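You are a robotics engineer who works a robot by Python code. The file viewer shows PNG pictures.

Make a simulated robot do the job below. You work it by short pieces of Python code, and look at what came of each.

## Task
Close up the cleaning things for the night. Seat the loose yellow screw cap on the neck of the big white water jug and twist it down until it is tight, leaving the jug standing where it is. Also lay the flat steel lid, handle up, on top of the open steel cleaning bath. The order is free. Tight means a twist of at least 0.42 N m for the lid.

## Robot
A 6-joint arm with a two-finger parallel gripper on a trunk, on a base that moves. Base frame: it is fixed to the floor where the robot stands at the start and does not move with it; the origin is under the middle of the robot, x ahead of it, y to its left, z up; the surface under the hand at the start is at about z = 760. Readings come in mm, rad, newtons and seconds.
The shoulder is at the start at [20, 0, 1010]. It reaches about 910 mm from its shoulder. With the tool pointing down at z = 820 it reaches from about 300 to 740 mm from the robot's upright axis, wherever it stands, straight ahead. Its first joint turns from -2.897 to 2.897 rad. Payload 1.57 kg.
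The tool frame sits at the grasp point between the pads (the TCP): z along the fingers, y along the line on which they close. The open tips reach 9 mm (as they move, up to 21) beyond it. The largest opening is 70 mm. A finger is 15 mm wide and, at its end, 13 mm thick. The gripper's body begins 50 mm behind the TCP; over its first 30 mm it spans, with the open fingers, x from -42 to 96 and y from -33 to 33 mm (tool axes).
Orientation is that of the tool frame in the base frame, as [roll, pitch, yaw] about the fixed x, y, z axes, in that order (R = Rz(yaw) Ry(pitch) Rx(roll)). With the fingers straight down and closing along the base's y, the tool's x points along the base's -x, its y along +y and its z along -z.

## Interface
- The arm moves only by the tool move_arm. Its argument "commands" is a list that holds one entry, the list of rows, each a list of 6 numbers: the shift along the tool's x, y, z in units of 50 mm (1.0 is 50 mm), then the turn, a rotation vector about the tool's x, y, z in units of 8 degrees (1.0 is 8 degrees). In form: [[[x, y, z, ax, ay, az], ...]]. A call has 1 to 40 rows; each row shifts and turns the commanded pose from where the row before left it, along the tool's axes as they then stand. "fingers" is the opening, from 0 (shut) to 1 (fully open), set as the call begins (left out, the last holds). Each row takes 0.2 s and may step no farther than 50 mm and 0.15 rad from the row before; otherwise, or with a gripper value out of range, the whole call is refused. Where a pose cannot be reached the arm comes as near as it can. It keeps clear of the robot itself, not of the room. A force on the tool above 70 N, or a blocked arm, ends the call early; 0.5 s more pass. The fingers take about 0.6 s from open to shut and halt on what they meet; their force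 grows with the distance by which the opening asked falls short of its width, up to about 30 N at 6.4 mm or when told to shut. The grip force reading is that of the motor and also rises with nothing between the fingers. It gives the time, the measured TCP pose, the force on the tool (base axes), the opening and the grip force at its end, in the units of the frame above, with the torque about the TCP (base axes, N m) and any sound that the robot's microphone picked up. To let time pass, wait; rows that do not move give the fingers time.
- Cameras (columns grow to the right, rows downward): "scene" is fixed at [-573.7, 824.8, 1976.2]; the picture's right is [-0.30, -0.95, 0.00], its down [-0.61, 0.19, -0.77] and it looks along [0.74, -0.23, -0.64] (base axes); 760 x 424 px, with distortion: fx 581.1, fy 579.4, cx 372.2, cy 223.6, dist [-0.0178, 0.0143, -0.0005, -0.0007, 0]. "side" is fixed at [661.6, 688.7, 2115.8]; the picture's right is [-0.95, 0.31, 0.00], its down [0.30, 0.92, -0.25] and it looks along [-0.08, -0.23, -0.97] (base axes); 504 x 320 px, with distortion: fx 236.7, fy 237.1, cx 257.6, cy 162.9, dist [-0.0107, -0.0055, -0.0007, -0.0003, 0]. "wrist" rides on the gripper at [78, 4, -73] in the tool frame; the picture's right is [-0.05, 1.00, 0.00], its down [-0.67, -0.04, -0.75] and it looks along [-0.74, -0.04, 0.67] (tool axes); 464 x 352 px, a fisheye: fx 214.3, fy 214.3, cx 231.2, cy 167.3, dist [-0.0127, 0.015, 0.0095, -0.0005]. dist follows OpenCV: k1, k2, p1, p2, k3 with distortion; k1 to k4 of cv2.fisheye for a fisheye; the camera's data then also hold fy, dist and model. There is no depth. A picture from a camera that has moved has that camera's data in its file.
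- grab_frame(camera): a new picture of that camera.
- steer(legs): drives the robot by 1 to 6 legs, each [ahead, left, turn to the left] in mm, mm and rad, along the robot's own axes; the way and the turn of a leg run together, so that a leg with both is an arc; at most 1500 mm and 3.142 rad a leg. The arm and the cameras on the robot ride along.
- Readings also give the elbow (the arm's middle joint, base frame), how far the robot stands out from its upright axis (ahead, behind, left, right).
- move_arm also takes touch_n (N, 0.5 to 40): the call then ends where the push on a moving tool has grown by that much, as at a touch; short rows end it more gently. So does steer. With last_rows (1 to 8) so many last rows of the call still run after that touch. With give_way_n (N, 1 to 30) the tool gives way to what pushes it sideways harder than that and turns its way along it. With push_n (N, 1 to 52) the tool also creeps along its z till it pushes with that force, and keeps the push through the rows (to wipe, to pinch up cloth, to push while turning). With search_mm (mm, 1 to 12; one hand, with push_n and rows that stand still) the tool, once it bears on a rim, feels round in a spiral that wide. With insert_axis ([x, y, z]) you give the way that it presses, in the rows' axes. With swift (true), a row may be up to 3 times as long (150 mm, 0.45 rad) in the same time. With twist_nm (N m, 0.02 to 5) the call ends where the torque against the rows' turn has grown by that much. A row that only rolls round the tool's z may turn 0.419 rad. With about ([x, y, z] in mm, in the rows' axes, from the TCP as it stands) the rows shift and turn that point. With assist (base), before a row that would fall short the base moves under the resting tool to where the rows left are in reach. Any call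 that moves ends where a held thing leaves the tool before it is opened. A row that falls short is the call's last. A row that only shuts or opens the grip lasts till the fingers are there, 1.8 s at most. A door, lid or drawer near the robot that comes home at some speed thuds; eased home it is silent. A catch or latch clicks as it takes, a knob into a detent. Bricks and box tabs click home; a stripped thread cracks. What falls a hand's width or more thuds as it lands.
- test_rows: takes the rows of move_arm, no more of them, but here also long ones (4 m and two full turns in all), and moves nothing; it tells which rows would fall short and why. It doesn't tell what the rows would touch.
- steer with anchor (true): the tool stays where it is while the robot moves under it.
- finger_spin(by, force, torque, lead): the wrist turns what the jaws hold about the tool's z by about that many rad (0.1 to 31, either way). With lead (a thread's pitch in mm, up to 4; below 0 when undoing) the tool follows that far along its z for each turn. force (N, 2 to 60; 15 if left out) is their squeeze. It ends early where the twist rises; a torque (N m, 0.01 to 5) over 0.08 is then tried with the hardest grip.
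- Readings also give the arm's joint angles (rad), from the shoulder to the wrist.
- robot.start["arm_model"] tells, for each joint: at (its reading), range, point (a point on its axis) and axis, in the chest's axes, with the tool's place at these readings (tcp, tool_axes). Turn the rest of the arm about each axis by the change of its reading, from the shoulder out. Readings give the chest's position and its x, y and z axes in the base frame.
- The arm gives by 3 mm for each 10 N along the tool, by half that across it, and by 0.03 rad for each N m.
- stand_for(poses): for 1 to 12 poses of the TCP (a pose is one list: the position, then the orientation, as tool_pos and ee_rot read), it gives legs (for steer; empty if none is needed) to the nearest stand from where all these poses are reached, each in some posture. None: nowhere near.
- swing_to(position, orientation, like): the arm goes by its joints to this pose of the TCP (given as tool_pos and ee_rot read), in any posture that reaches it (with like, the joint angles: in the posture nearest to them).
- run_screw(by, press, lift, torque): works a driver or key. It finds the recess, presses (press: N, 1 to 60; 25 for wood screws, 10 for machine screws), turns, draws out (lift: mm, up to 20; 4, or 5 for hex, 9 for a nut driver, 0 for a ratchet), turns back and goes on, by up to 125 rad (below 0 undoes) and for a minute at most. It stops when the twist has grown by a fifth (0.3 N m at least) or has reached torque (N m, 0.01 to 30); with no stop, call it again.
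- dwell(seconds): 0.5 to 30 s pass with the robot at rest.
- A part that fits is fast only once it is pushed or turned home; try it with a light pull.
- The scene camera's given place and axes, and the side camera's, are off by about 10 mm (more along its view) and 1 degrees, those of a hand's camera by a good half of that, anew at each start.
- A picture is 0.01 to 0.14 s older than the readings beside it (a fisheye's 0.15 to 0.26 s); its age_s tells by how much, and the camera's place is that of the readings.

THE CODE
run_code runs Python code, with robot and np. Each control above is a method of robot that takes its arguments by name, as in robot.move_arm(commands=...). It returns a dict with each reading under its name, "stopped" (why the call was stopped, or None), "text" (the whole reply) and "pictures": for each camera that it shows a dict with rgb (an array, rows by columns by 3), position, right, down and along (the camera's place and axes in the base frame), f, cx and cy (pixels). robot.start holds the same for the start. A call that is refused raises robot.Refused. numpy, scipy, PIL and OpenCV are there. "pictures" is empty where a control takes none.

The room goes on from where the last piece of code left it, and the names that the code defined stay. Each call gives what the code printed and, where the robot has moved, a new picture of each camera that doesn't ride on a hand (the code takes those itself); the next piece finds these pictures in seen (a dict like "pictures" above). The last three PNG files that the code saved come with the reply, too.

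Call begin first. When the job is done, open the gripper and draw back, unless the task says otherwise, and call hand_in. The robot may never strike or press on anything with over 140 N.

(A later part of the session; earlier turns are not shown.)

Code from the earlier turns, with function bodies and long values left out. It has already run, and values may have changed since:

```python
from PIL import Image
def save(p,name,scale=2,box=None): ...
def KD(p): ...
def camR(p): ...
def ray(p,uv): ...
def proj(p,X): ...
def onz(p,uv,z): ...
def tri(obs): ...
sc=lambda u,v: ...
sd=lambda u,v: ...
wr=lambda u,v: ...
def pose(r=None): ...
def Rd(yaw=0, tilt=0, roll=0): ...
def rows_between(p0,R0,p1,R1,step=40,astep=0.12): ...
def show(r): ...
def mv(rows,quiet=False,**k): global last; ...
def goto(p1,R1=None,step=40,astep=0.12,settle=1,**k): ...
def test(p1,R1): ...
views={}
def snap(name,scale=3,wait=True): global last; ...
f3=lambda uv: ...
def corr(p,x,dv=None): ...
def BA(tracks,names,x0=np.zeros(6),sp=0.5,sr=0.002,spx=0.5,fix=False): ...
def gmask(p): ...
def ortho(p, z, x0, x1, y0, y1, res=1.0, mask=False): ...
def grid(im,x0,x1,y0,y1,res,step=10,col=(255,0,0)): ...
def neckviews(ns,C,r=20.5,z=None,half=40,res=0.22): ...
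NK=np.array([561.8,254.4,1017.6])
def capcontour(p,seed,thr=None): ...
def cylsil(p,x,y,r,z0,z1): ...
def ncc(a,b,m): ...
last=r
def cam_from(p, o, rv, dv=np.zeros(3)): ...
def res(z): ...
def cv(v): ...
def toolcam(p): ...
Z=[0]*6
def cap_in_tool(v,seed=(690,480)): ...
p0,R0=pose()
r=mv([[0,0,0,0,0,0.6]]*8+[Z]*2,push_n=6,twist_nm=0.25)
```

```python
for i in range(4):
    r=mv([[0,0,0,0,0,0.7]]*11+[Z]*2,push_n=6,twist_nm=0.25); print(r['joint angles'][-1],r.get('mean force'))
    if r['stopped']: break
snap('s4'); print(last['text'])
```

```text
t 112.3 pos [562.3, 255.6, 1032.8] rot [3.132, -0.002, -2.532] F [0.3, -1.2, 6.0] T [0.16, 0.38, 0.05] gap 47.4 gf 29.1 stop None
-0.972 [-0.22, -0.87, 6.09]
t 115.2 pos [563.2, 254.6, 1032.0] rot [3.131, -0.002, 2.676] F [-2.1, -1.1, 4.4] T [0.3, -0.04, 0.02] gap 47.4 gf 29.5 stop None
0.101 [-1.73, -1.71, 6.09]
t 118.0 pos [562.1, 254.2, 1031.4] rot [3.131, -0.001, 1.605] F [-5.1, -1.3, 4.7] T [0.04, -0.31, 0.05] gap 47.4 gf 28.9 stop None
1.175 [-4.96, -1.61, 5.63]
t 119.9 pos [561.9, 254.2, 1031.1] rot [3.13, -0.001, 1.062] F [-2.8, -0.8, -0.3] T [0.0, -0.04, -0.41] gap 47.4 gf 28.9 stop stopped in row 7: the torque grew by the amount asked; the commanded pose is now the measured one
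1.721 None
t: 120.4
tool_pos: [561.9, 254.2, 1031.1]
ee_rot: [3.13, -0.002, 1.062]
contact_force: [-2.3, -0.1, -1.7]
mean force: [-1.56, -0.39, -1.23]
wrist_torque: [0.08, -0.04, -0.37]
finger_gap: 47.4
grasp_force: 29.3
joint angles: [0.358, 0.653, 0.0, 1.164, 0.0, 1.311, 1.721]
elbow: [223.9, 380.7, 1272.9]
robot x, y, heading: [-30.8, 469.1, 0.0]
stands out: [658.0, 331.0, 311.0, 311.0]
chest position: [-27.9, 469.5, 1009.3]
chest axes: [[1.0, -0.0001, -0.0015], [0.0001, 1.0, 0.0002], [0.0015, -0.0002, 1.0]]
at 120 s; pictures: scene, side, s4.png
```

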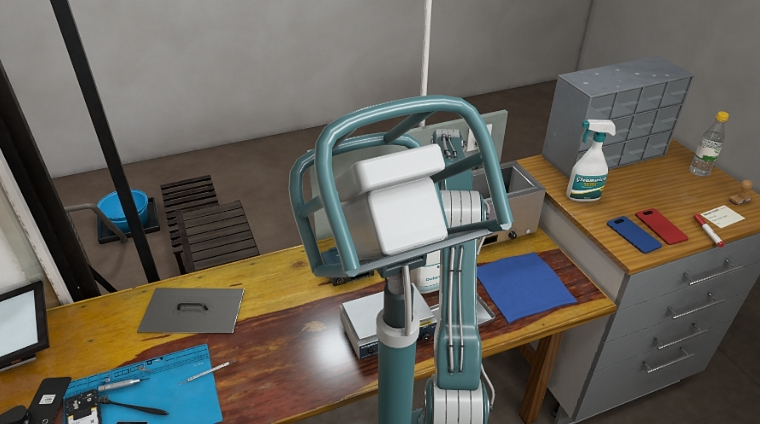

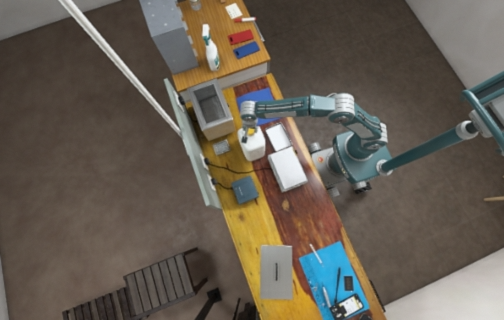

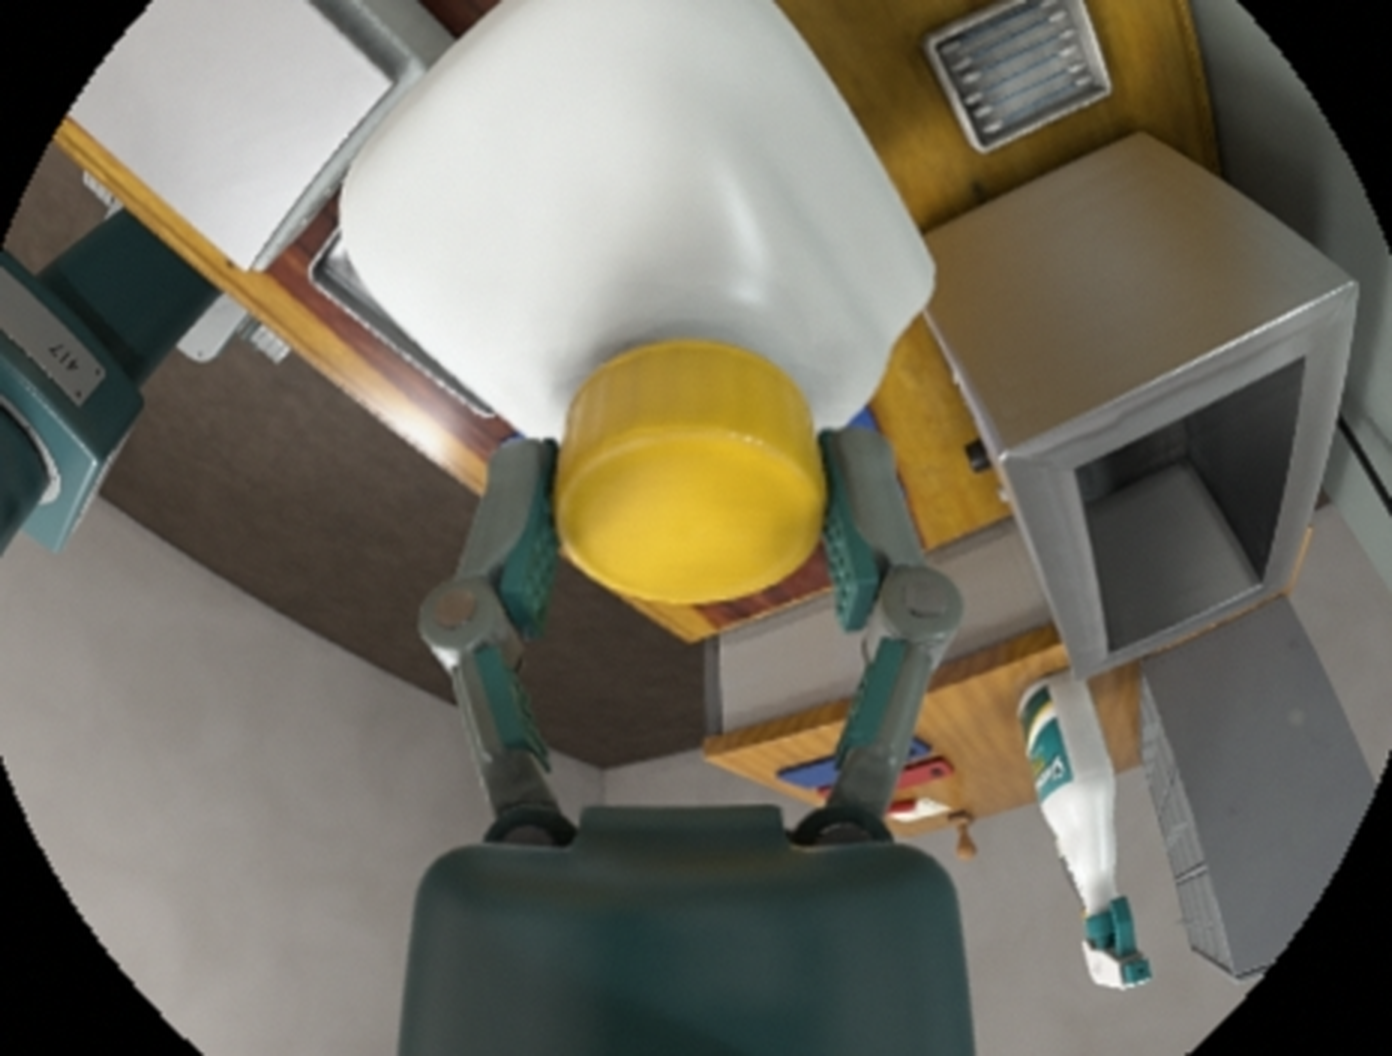

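```python
B=(470,660,160,370)
ims=[grid(ortho(cv(v),965,*B,0.45),*B,0.45,20) for v in ['v3','n1','s4']]
Image.fromarray(np.hstack(ims)).save('a.png')
for i in range(8):
    r=mv([[0,0,0,0,0,0.05],Z,Z],quiet=True)
    print(i,r['joint angles'][-1],r['ee_rot'],r['tool_pos'],r['wrist_torque'],r.get('mean force'),r['stopped'],[l for l in r['text'].split('\n') if 'sound' in l or 'hear' in l])
    if r['wrist_torque'][2]>0.3: break
```

```text
0 1.721 [3.131, -0.002, 1.062] [561.9, 254.2, 1031.0] [0.02, -0.02, -0.35] [-0.15, -0.24, -0.94] None []
1 1.721 [3.131, -0.003, 1.06] [561.9, 254.2, 1031.0] [-0.01, -0.02, -0.04] [-0.99, -0.76, -0.73] None []
2 1.724 [3.131, -0.001, 1.058] [561.9, 254.2, 1031.0] [-0.02, -0.05, 0.24] [-1.38, -0.75, -1.04] None []
3 1.726 [3.128, 0.0, 1.059] [561.8, 254.2, 1031.1] [-0.05, -0.02, 0.25] [-1.61, -0.52, -1.73] None []
4 1.733 [3.127, 0.0, 1.052] [561.8, 254.2, 1031.0] [-0.03, -0.08, 0.35] [-1.28, -0.57, -1.52] None []
at 124 s; pictures: scene, side, a.png
```

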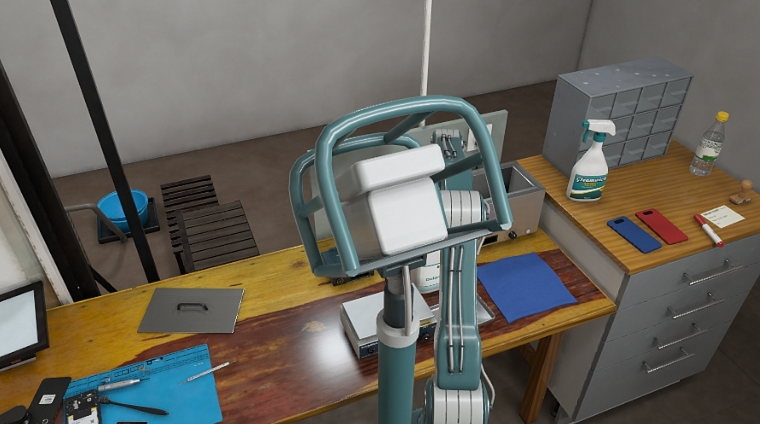

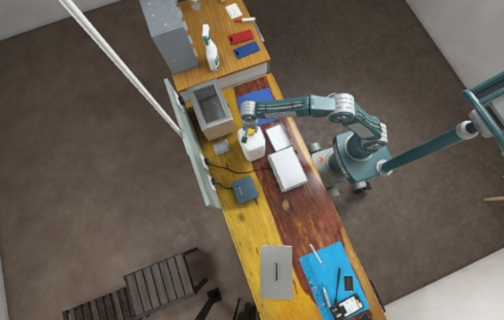

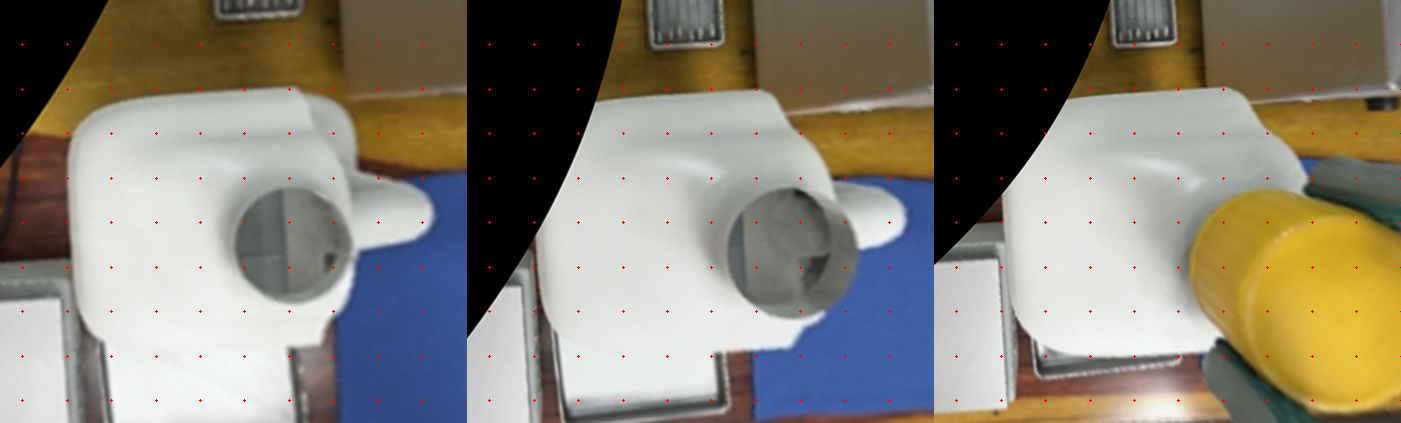

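```python
r=mv([Z]*6,push_n=12)
for i in range(14):
    r=mv([[0,0,0,0,0,0.05],Z,Z],quiet=True)
    print(i,r['joint angles'][-1],r['ee_rot'],r['tool_pos'],r['wrist_torque'],r.get('mean force'),r['finger_gap'],r['stopped'],[k for k in r if 'sound' in k or 'hear' in k])
    if r['wrist_torque'][2]>0.58: break
snap('s5'); print(last['text'])
```

```text
t 125.3 pos [561.8, 254.2, 1031.0] rot [3.124, 0.003, 1.049] F [-1.2, -2.0, 12.1] T [-0.03, -0.01, 0.23] gap 47.2 gf 29.2 stop None
0 1.744 [3.124, 0.001, 1.042] [561.8, 254.2, 1031.0] [0.0, 0.11, 0.36] [-1.86, -0.85, 10.88] 47.2 None []
1 1.745 [3.123, 0.004, 1.04] [561.7, 254.1, 1031.0] [-0.02, 0.1, 0.36] [-1.61, -1.16, 12.53] 47.2 None []
2 1.754 [3.123, 0.002, 1.034] [561.7, 254.1, 1031.0] [-0.02, 0.13, 0.43] [-2.05, -0.91, 12.1] 46.7 None []
3 1.759 [3.118, -0.002, 1.025] [562.8, 253.8, 1030.9] [-0.12, 0.05, 0.32] [-1.87, -0.54, 11.84] 46.7 None []
4 1.766 [3.124, 0.002, 1.019] [562.8, 253.8, 1030.9] [-0.01, -0.03, 0.42] [-1.93, -0.6, 9.87] 46.7 None []
5 1.772 [3.125, 0.001, 1.014] [562.8, 253.8, 1030.9] [0.03, 0.09, 0.41] [-2.09, -0.75, 10.6] 46.7 None []
6 1.778 [3.124, 0.002, 1.008] [562.8, 253.8, 1030.9] [0.04, 0.18, 0.43] [-1.94, -1.06, 10.43] 46.7 None []
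7 1.784 [3.124, 0.001, 1.004] [562.8, 253.8, 1031.0] [0.0, 0.05, 0.36] [-1.76, -1.19, 11.06] 46.7 None []
8 1.794 [3.123, -0.002, 0.99] [562.7, 253.8, 1030.9] [-0.13, 0.22, 0.47] [-1.19, -1.5, 10.71] 46.7 None []
9 1.798 [3.124, 0.001, 0.987] [562.7, 253.8, 1031.0] [-0.01, 0.11, 0.42] [-1.61, -1.05, 10.69] 46.7 None []
10 1.81 [3.124, 0.001, 0.975] [562.7, 253.8, 1031.0] [-0.01, 0.06, 0.48] [-1.52, -0.68, 10.51] 46.7 None []
11 1.813 [3.123, 0.001, 0.972] [562.7, 253.7, 1031.0] [-0.15, 0.02, 0.44] [-2.38, -0.76, 10.23] 46.7 None []
12 1.826 [3.126, 0.005, 0.96] [562.7, 253.7, 1031.0] [0.02, 0.18, 0.45] [-1.8, -0.85, 10.67] 46.7 None []
13 1.827 [3.127, 0.003, 0.959] [562.7, 253.7, 1031.0] [-0.16, 0.16, 0.52] [-2.18, -0.69, 11.08] 46.7 None []
t: 135.6
tool_pos: [562.7, 253.7, 1030.9]
ee_rot: [3.127, 0.003, 0.959]
contact_force: [-2.4, -1.1, 9.8]
mean force: [-1.67, -1.23, 10.39]
wrist_torque: [-0.16, 0.15, 0.49]
finger_gap: 46.7
grasp_force: 29.7
joint angles: [0.358, 0.654, 0.0, 1.164, -0.005, 1.309, 1.827]
elbow: [223.8, 380.8, 1272.8]
robot x, y, heading: [-30.8, 469.1, 0.0]
stands out: [666.0, 331.0, 311.0, 311.0]
chest position: [-28.7, 468.7, 1008.4]
chest axes: [[1.0, -0.0001, -0.0009], [0.0001, 1.0, -0.0001], [0.0009, 0.0001, 1.0]]
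at 136 s; pictures: scene, side, s5.png
```

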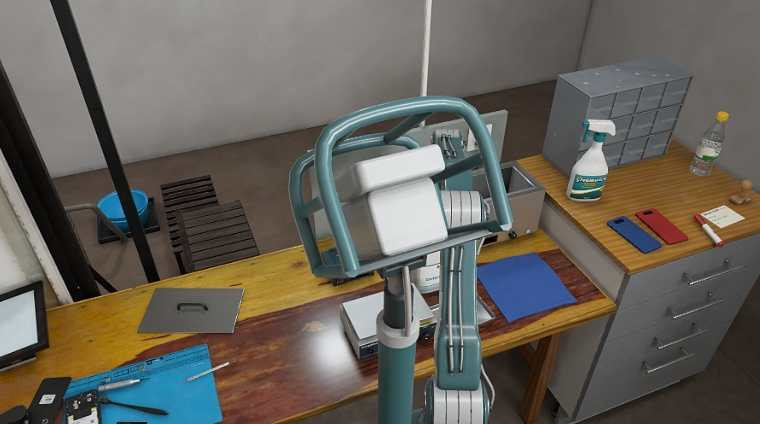

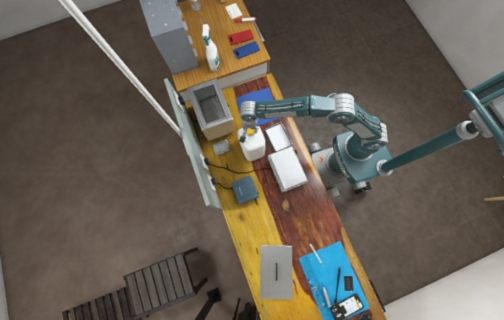

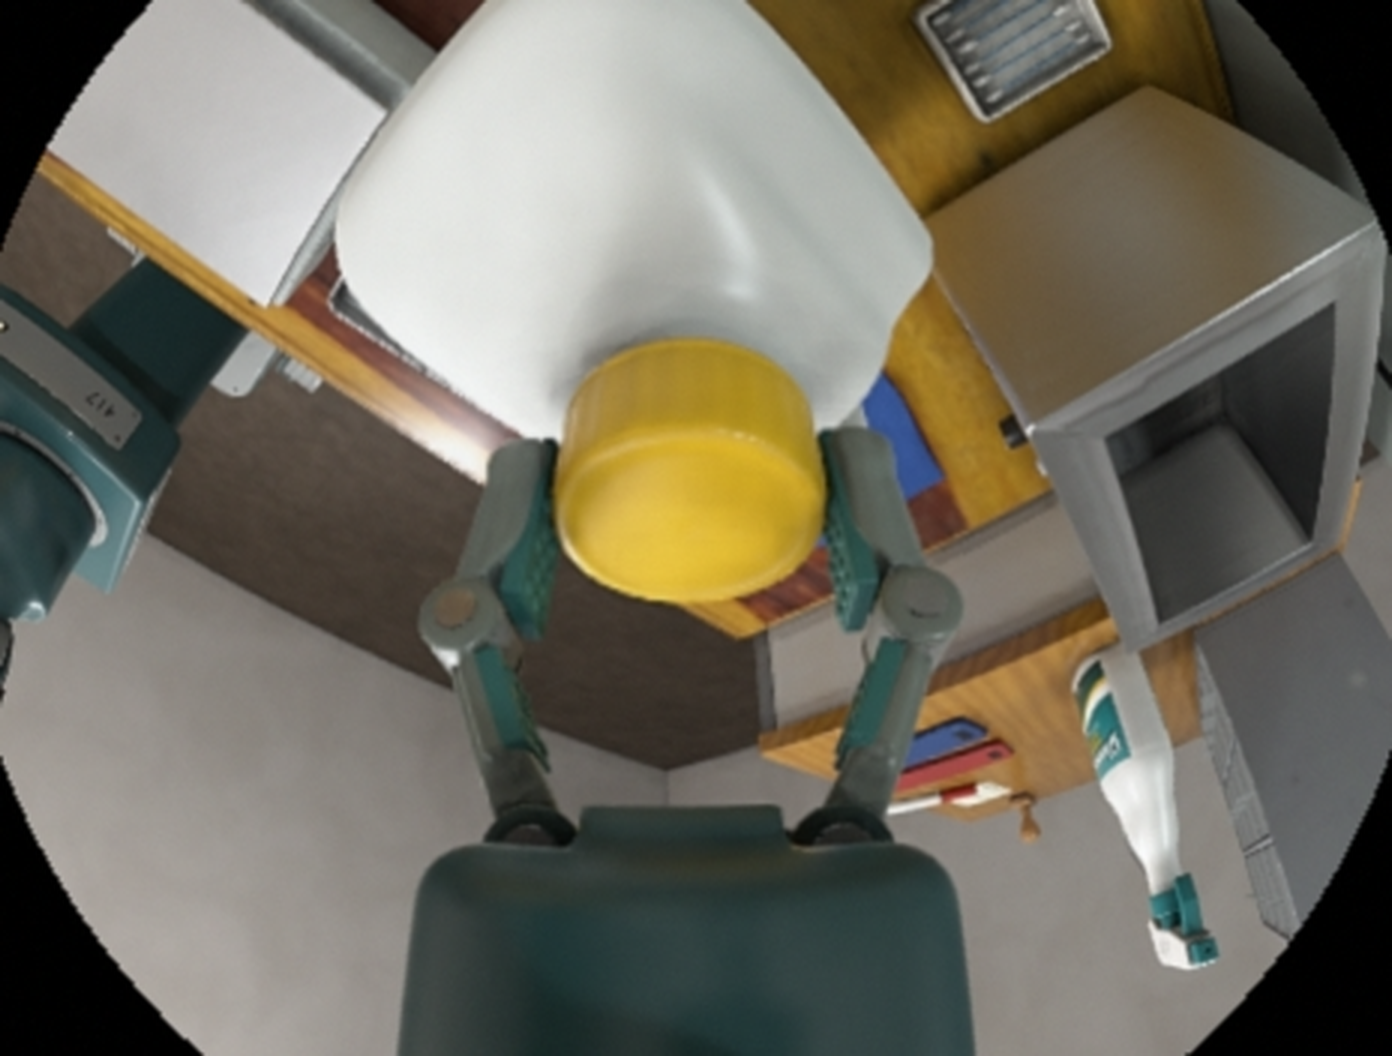

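```python
hist=[]
for i in range(12):
    r=mv([[0,0,0,0,0,0.06],Z,Z],quiet=True); hist.append(r['wrist_torque'][2])
    print(i,r['joint angles'][-1],r['ee_rot'],r['tool_pos'],r['wrist_torque'],r.get('mean force'),r['finger_gap'],r['stopped'],[k for k in r if 'sound' in k or 'hear' in k])
    if len(hist)>1 and np.mean(hist[-2:])>0.6: break
snap('s6'); print(last['text'])
ims=[grid(ortho(cv(v),965,*B,0.45),*B,0.45,20) for v in ['s4','s5','s6']]
Image.fromarray(np.hstack(ims)).save('a.png')
```

```text
0 1.838 [3.128, 0.002, 0.95] [562.7, 253.7, 1030.9] [0.04, 0.2, 0.57] [-1.75, -0.86, 10.67] 46.7 None []
1 1.845 [3.13, 0.001, 0.938] [562.7, 253.7, 1030.8] [-0.07, 0.23, 0.57] [-2.0, -0.06, 11.52] 46.7 None []
2 1.854 [3.13, 0.0, 0.931] [562.7, 253.7, 1030.8] [0.02, 0.12, 0.52] [-2.36, -0.61, 11.0] 46.7 None []
3 1.854 [3.132, 0.002, 0.931] [562.7, 253.7, 1030.8] [0.06, 0.2, 0.54] [-1.43, -1.03, 11.26] 46.7 None []
4 1.862 [3.131, 0.0, 0.921] [562.7, 253.7, 1030.8] [0.09, 0.16, 0.53] [-1.83, -1.63, 11.04] 46.7 None []
5 1.871 [3.13, 0.001, 0.916] [562.7, 253.7, 1030.8] [0.12, 0.33, 0.61] [-1.01, -1.61, 11.32] 46.7 None []
6 1.883 [3.127, 0.0, 0.903] [562.7, 253.7, 1030.8] [0.06, 0.12, 0.62] [-1.9, -0.65, 11.16] 46.7 None []
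t: 141.0
tool_pos: [562.7, 253.7, 1030.8]
ee_rot: [3.13, 0.0, 0.901]
contact_force: [-2.1, -0.7, 11.1]
mean force: [-1.68, -1.22, 10.71]
wrist_torque: [0.11, 0.13, 0.58]
finger_gap: 46.7
grasp_force: 29.0
joint angles: [0.358, 0.654, 0.0, 1.162, -0.003, 1.311, 1.883]
elbow: [227.4, 379.5, 1272.9]
robot x, y, heading: [-30.9, 469.1, 0.0]
stands out: [670.0, 331.0, 311.0, 311.0]
chest position: [-28.7, 468.7, 1008.4]
chest axes: [[1.0, -0.0001, -0.0009], [0.0001, 1.0, 0.0], [0.0009, 0.0, 1.0]]
at 141 s; pictures: scene, side, s6.png, a.png
```

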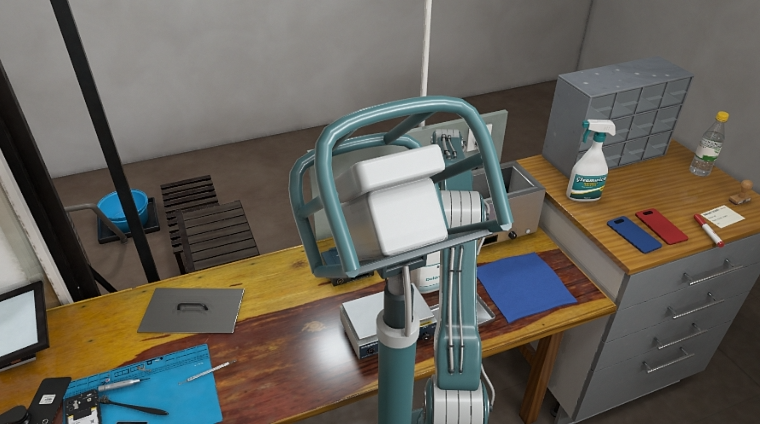

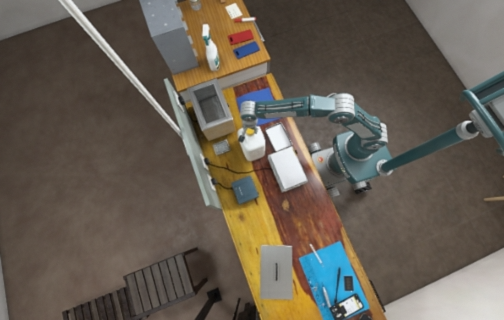

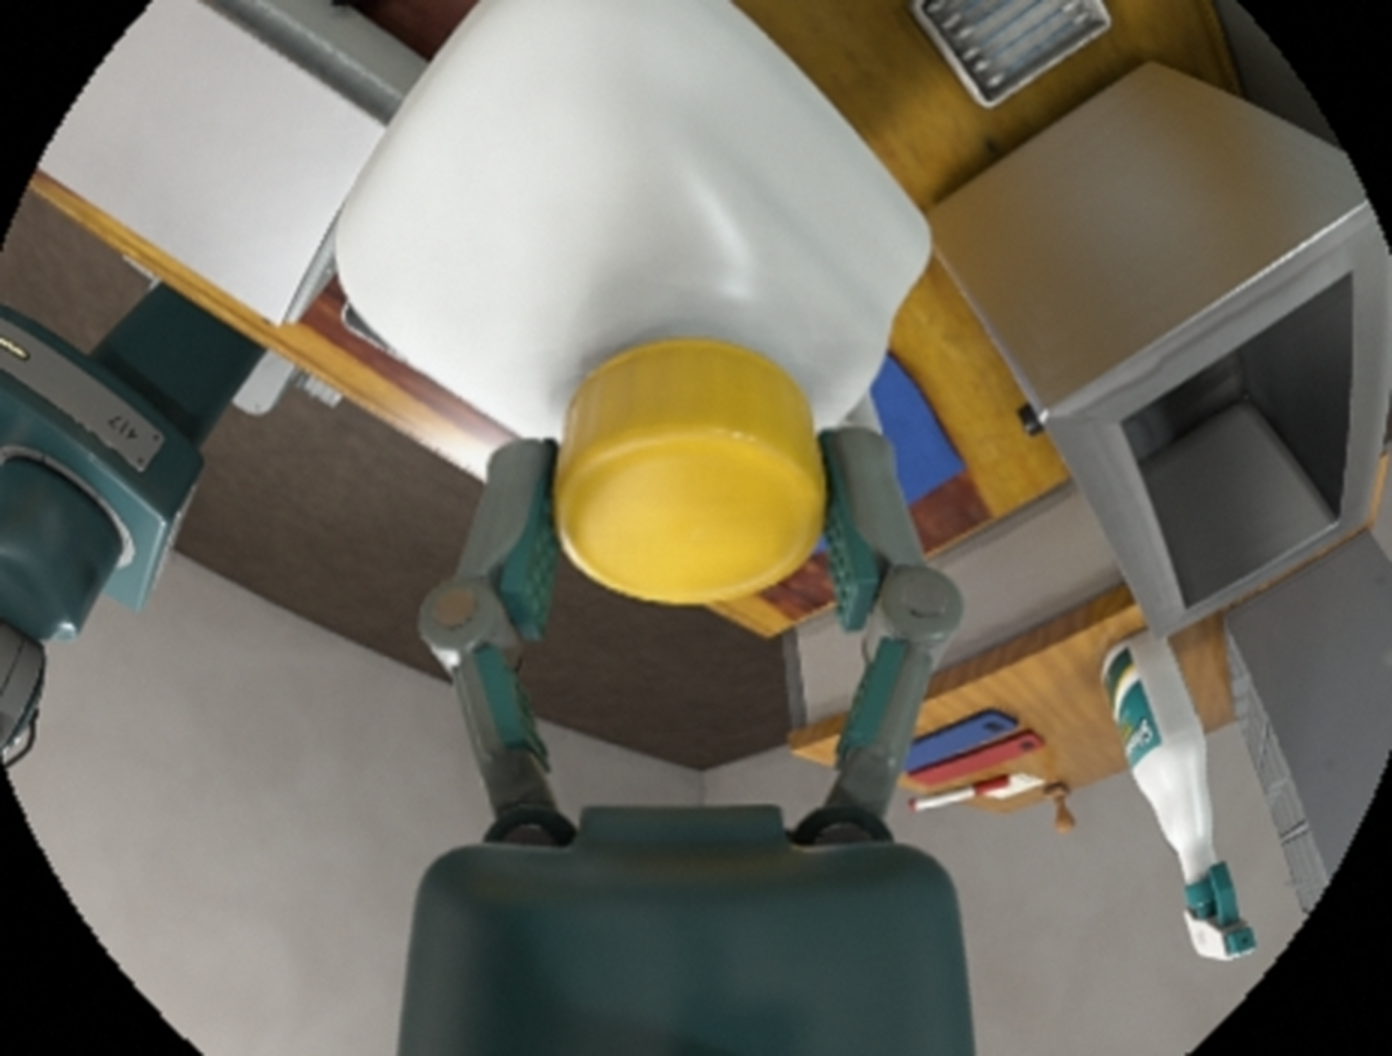

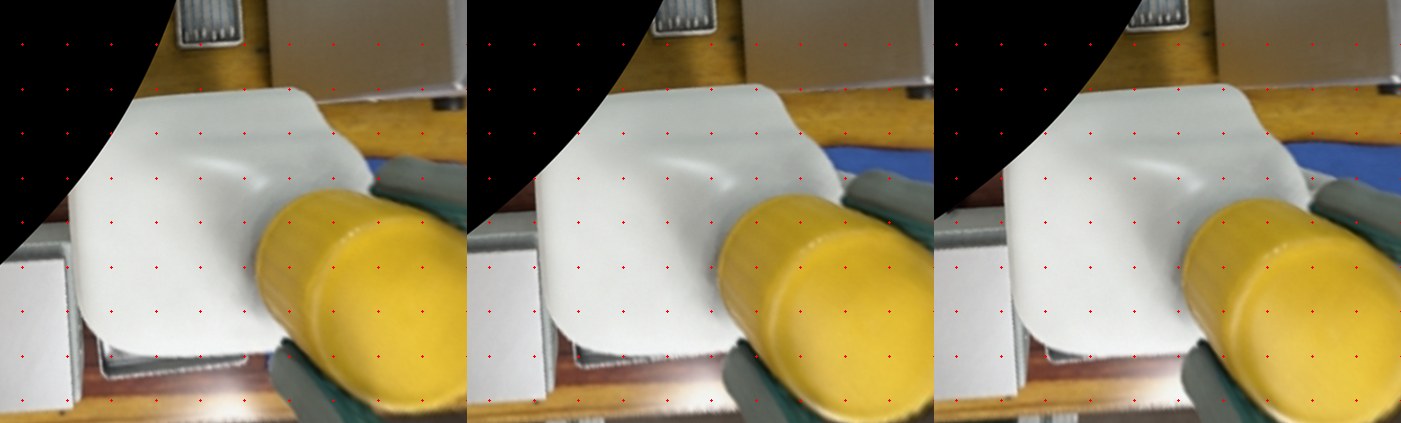

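```python
mv([[0,0,-1/50,0,0,0]]*3+[Z,Z])
mv([Z]*4,fingers=1.0)
p0,_=pose(); goto(p0+[0,0,60],step=12); snap('s7')
goto((500,330,1100),Rd(-40))
goto((450,335,1060),Rd(-36,-10)); snap('s8')
save(views['s8'],'a.png',8,(170,110,300,210))
```

```text
t 142.1 pos [562.7, 253.7, 1030.8] rot [3.133, 0.001, 0.9] F [-1.1, -1.0, 5.7] T [0.17, 0.2, 0.53] gap 46.7 gf 28.8 stop None
t 143.9 pos [562.9, 253.9, 1031.2] rot [3.135, 0.0, 0.901] F [0.0, 0.1, 0.0] T [0.02, -0.01, 0.05] gap 69.8 gf 0.3 stop None
t 145.3 pos [561.2, 254.7, 1088.9] rot [3.13, -0.002, 0.884] F [-0.9, -0.2, 0.5] T [-0.02, 0.02, -0.01] gap 69.8 gf 0.1 stop None
t 148.8 pos [500.7, 330.0, 1098.6] rot [3.139, 0.003, 2.445] F [0.9, 0.7, -0.2] T [0.01, -0.01, -0.01] gap 69.8 gf 0.0 stop None
t 149.8 pos [448.8, 335.7, 1059.0] rot [-3.134, 0.171, 2.513] F [-0.8, 0.0, -0.6] T [0.02, 0.01, -0.02] gap 69.8 gf 0.1 stop None
at 150 s; pictures: scene, side, s7.png, s8.png, a.png
```

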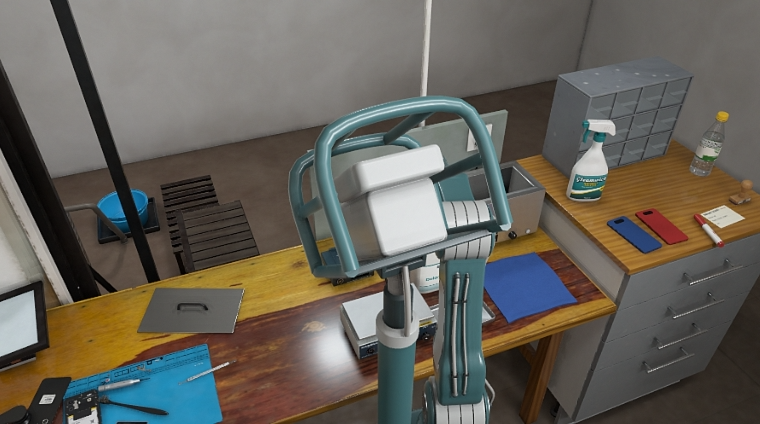

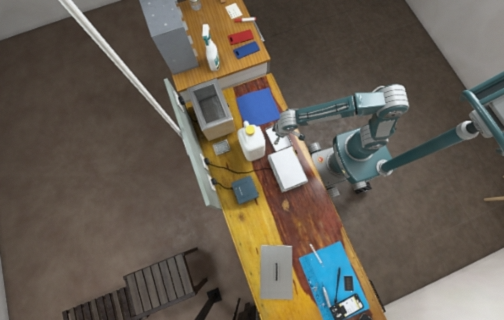

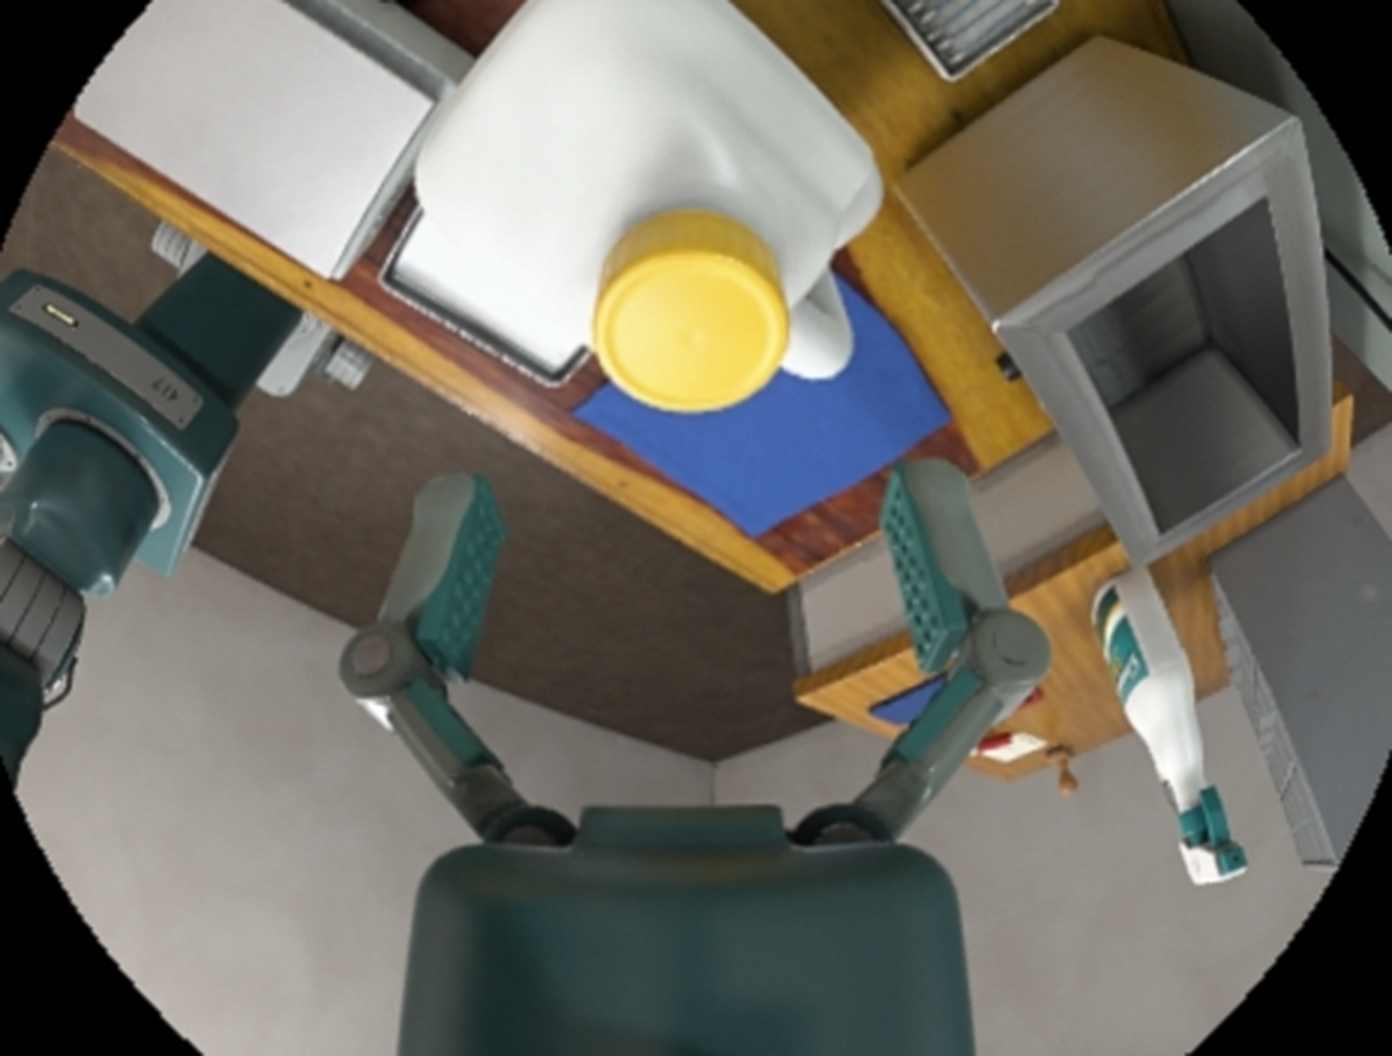

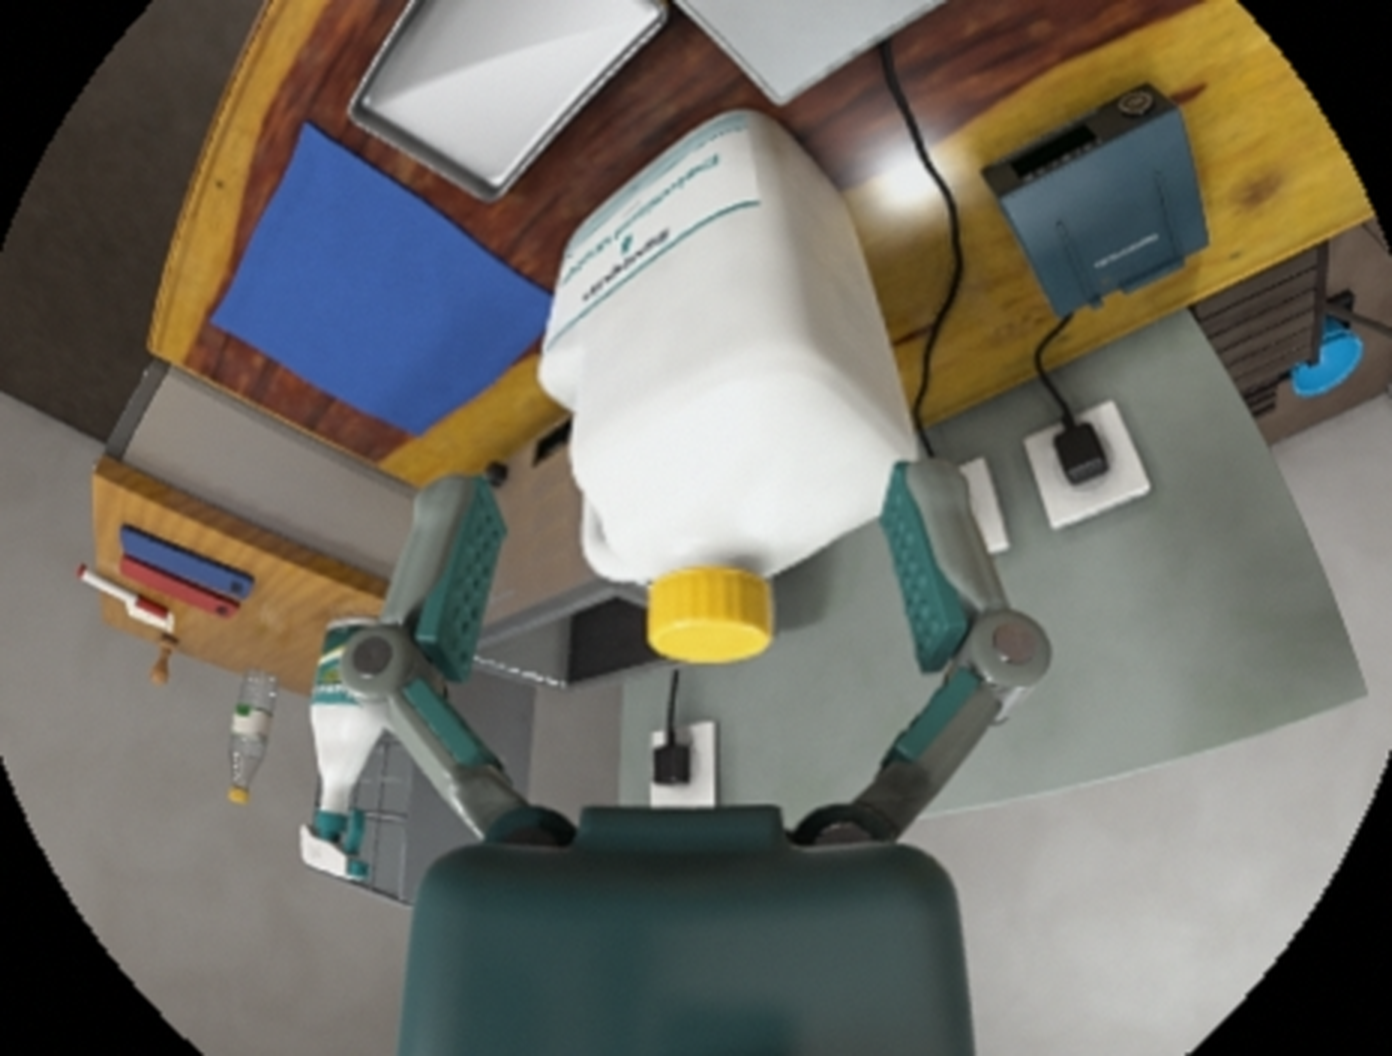

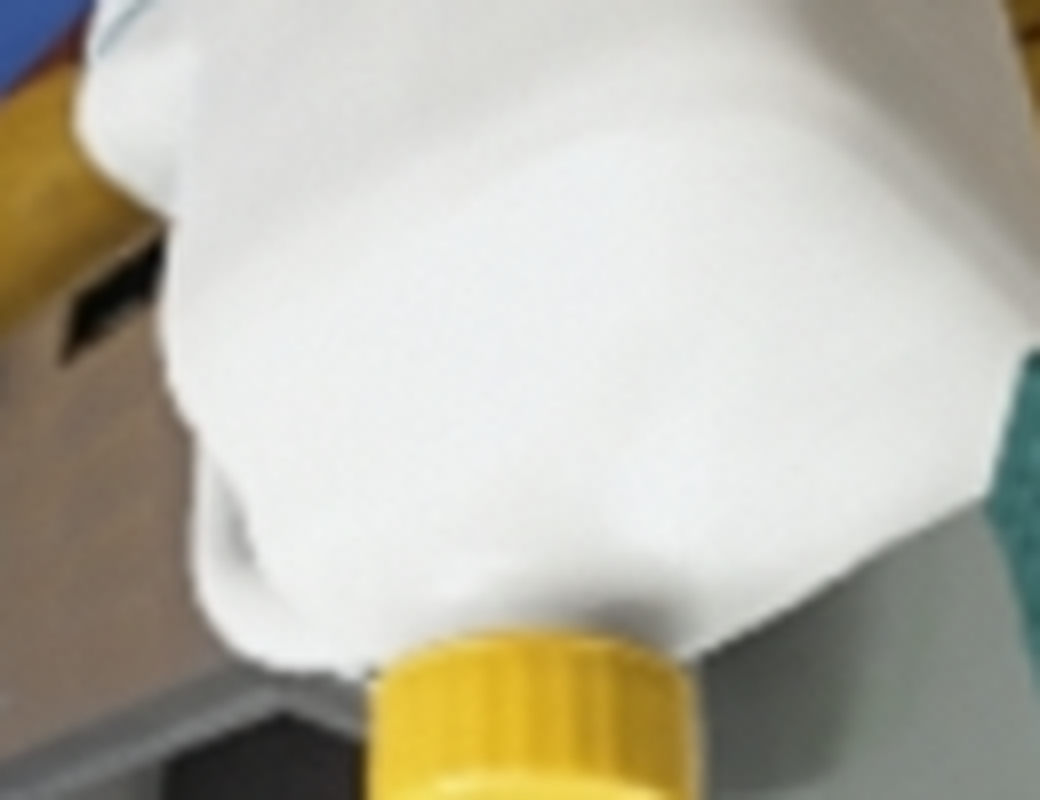

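```python
print(tri([(cv(v),f3(uv)) for v,uv in {'v2':(133,325),'v7':(1187,386),'v3':(514,659),'v10':(50,187)}.items()]))
print(tri([(cv(v),f3(uv)) for v,uv in {'v2':(138,197),'v7':(1078,431)}.items()]))
# table front edge
for v,uvs in {'k2':[(222,150),(262,370),(345,635)],'k1':[(1200,215),(1075,410),(900,612),(780,730)]}.items():
    print(v,onz(cv(v),f3(uvs),758))
print(robot.stand_for(poses=[[650,958,790,3.1416,0,3.1416+1.24],[650,958,1100,3.1416,0,3.1416+1.24]]))
Image.fromarray(grid(ortho(cv('c0'),764,480,820,780,1130,0.5),480,820,780,1130,0.5,50)).save('a.png')
```

```text
(array([133.8 , -34.2 , 789.77]), [[0.4, -0.2], [0.7, -0.1], [-0.5, 0.5], [0.7, -0.8]])
(array([143.2 ,  96.58, 795.96]), [[0.7, -0.5], [0.6, 0.4]])
k2 [[229.66 712.81 758.  ]
 [235.49 625.9  758.  ]
 [246.12 423.57 758.  ]]
k1 [[ 234.3   620.72  758.  ]
 [ 226.6   708.39  758.  ]
 [ 224.1   850.14  758.  ]
 [ 221.45 1011.62  758.  ]]
{'stopped': None, 'text': 'legs: [[75.0, 300.0, 0.0]]', 'legs': [[75.0, 300.0, 0.0]], 'pictures': {}}
at 150 s; pictures: scene, side, a.png
```

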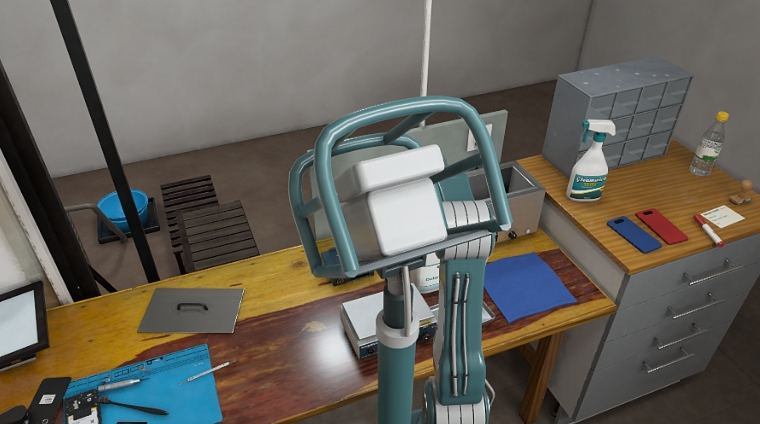

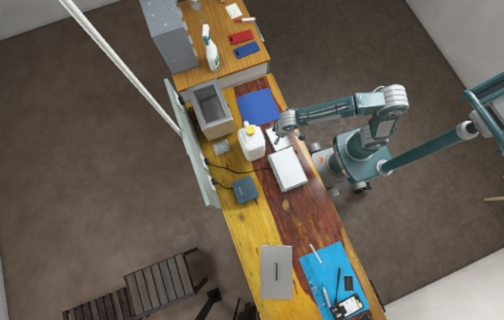

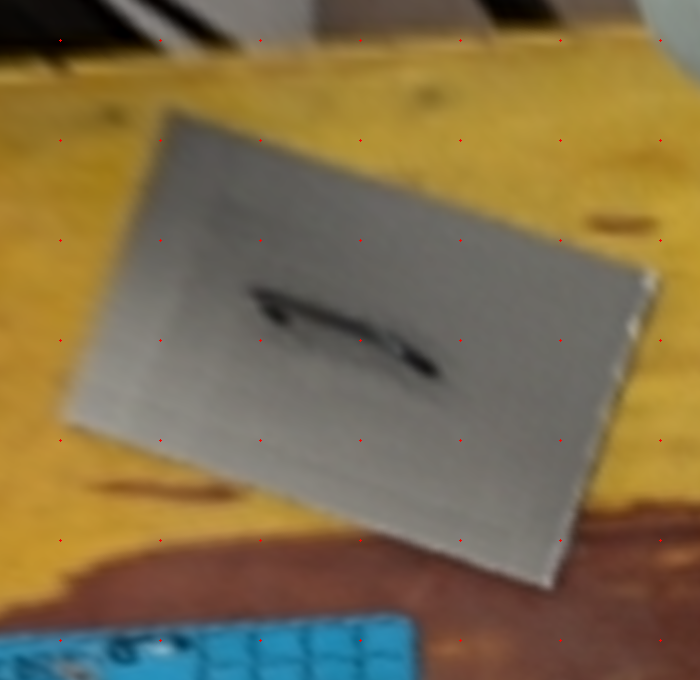

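```python
goto((420,480,1100),Rd(20))
print(test((100,900,900),Rd(30,-15)))
goto((330,780,1050),Rd(30))
goto((110,900,950),Rd(30,-10)); snap('u0')
```

```text
t 153.1 pos [420.6, 478.2, 1101.8] rot [-3.137, -0.001, -2.8] F [-0.4, -0.4, 1.1] T [0.02, 0.02, -0.01] gap 69.8 gf 0.1 stop None
every row is in reach
t 155.5 pos [329.6, 780.8, 1050.7] rot [3.135, 0.005, -2.613] F [0.0, 0.0, 0.1] T [-0.03, 0.01, 0.02] gap 69.8 gf 0.0 stop None
t 157.9 pos [109.9, 900.8, 948.7] rot [-3.137, 0.175, -2.619] F [-0.4, 0.0, -0.4] T [0.0, 0.01, 0.0] gap 69.8 gf 0.0 stop None
at 158 s; pictures: scene, side, u0.png
```

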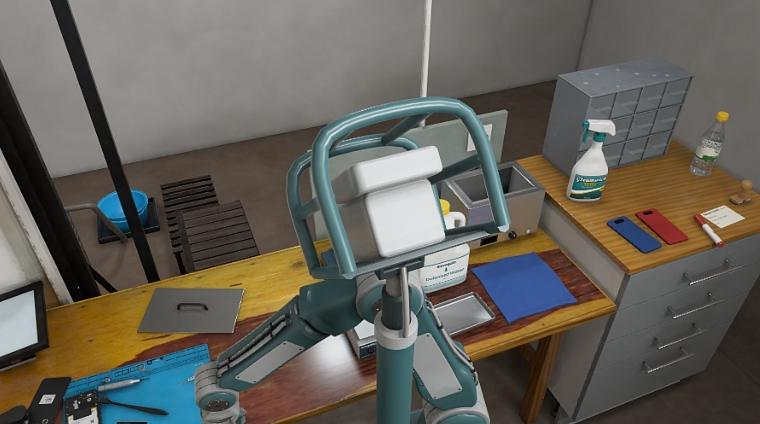

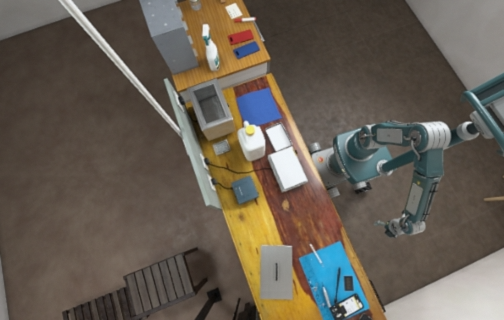

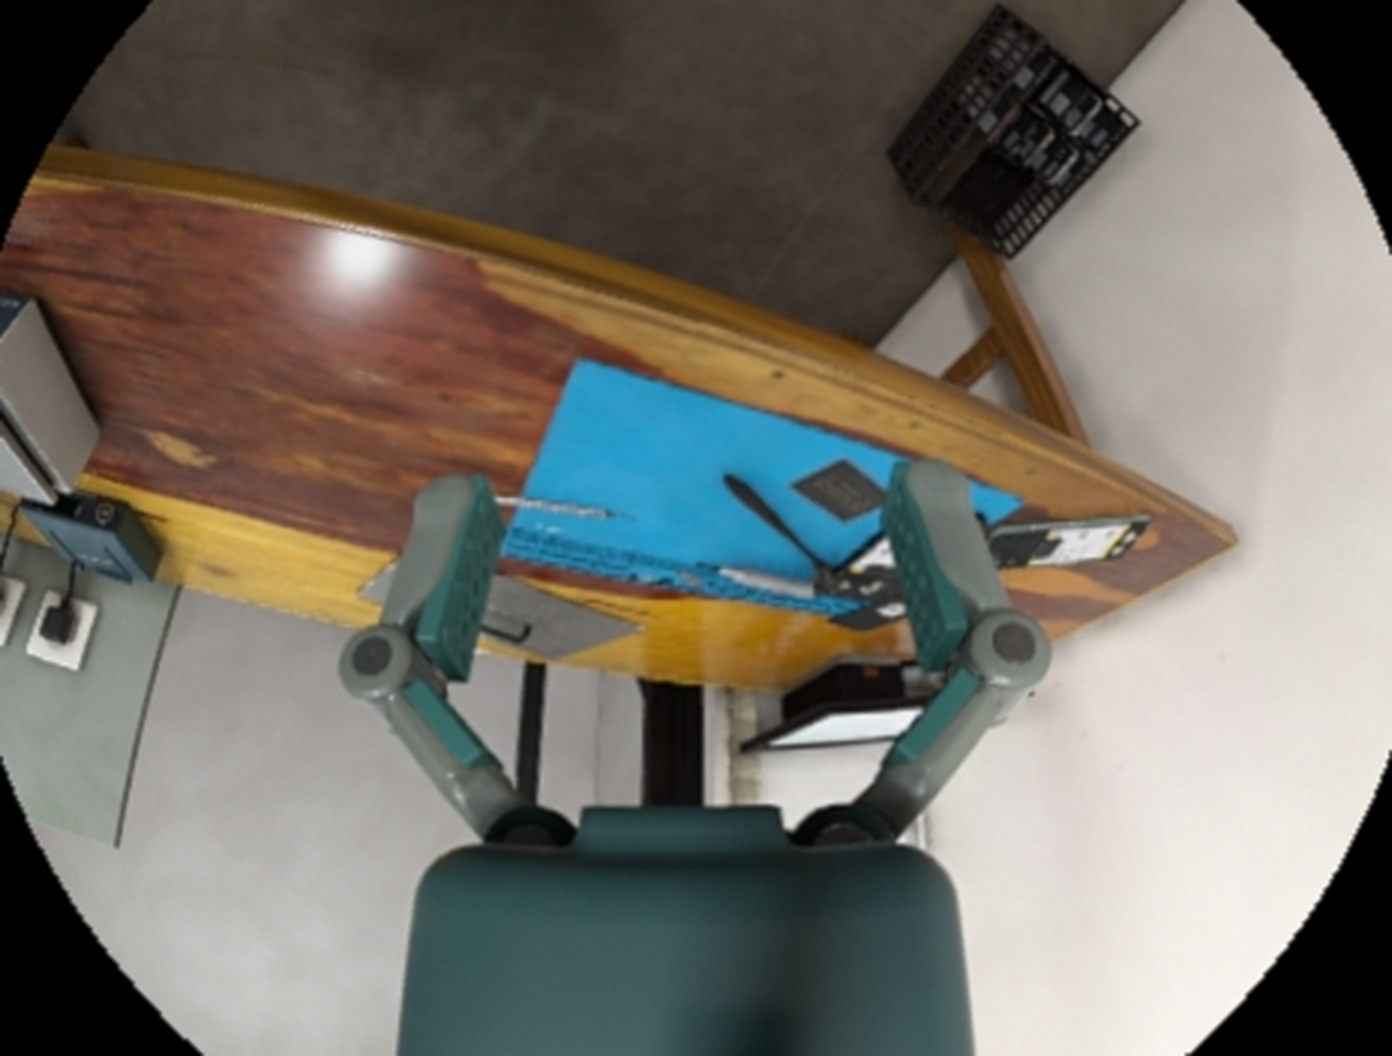

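```python
cr=onz(cv('u0'),f3([(890,153),(998,8)]),0); print(cr, onz(cv('u0'),f3([(890,153),(998,8)]),100))
goto((330,700,1000),Rd(20))
goto((450,560,1000),Rd(0))
if cr[:,1].min()>1230:
    last=robot.steer(legs=[[15,330,0]]); print(last['text'])
```

```text
[[ 308.43 1377.82    0.  ]
 [  -7.61 1357.4    -0.  ]] [[ 280.19 1325.87  100.  ]
 [  -4.29 1307.5   100.  ]]
t 161.4 pos [329.8, 699.1, 1000.9] rot [-3.138, -0.001, -2.791] F [0.1, -0.7, -0.9] T [0.01, 0.02, 0.0] gap 69.8 gf 0.0 stop None
t 163.1 pos [450.5, 560.5, 998.7] rot [3.136, -0.003, -3.139] F [0.8, -0.2, 0.3] T [-0.03, -0.02, 0.0] gap 69.8 gf 0.0 stop None
t: 165.8
tool_pos: [466.3, 893.9, 999.0]
ee_rot: [3.138, -0.002, -3.139]
contact_force: [-0.1, -1.1, 0.7]
wrist_torque: [-0.01, -0.01, -0.03]
finger_gap: 69.8
grasp_force: 0.0
joint angles: [-0.192, 0.297, 0.0, 1.822, 0.007, 1.023, 0.185]
elbow: [146.1, 826.6, 1344.9]
robot x, y, heading: [-13.5, 799.1, 0.001]
stands out: [530.0, 338.0, 320.0, 320.0]
chest position: [-13.7, 803.8, 1009.8]
chest axes: [[1.0, -0.0018, -0.0012], [0.0018, 1.0, -0.0025], [0.0012, 0.0025, 1.0]]
at 166 s; pictures: scene, side
```

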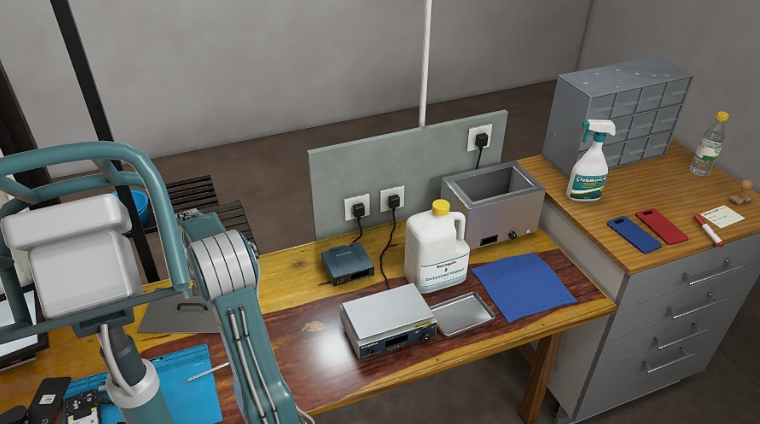

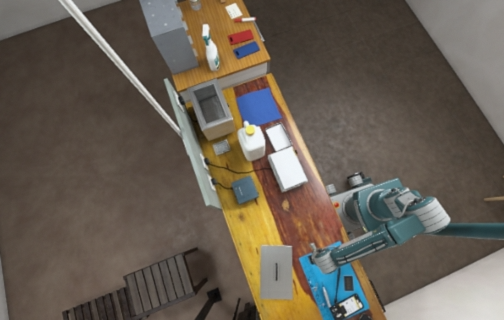

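```python
goto((600,965,900),Rd(-19,0)); snap('l0')
goto((647,951,900),Rd(71,0)); snap('l1')
goto((647,951,900),Rd(-10,0))
goto((647,951,900),Rd(-109,0)); snap('l2')
```

```text
t 167.4 pos [598.3, 964.6, 899.2] rot [-3.141, -0.005, 2.806] F [0.4, 0.3, -1.0] T [-0.01, 0.01, -0.01] gap 69.8 gf 0.0 stop None
t 171.0 pos [647.7, 950.6, 899.8] rot [3.139, -0.007, -1.902] F [0.1, 0.0, -0.2] T [0.03, 0.0, 0.02] gap 69.8 gf 0.1 stop None
t 174.2 pos [648.3, 949.9, 901.4] rot [3.137, 0.003, 2.968] F [-0.2, 0.4, 0.3] T [0.02, 0.01, 0.03] gap 69.8 gf 0.0 stop None
t 177.6 pos [647.9, 950.8, 900.0] rot [3.134, 0.003, 1.239] F [0.6, 0.5, 0.1] T [-0.01, -0.01, 0.03] gap 69.8 gf 0.1 stop None
at 178 s; pictures: scene, side, l0.png, l1.png, l2.png
```

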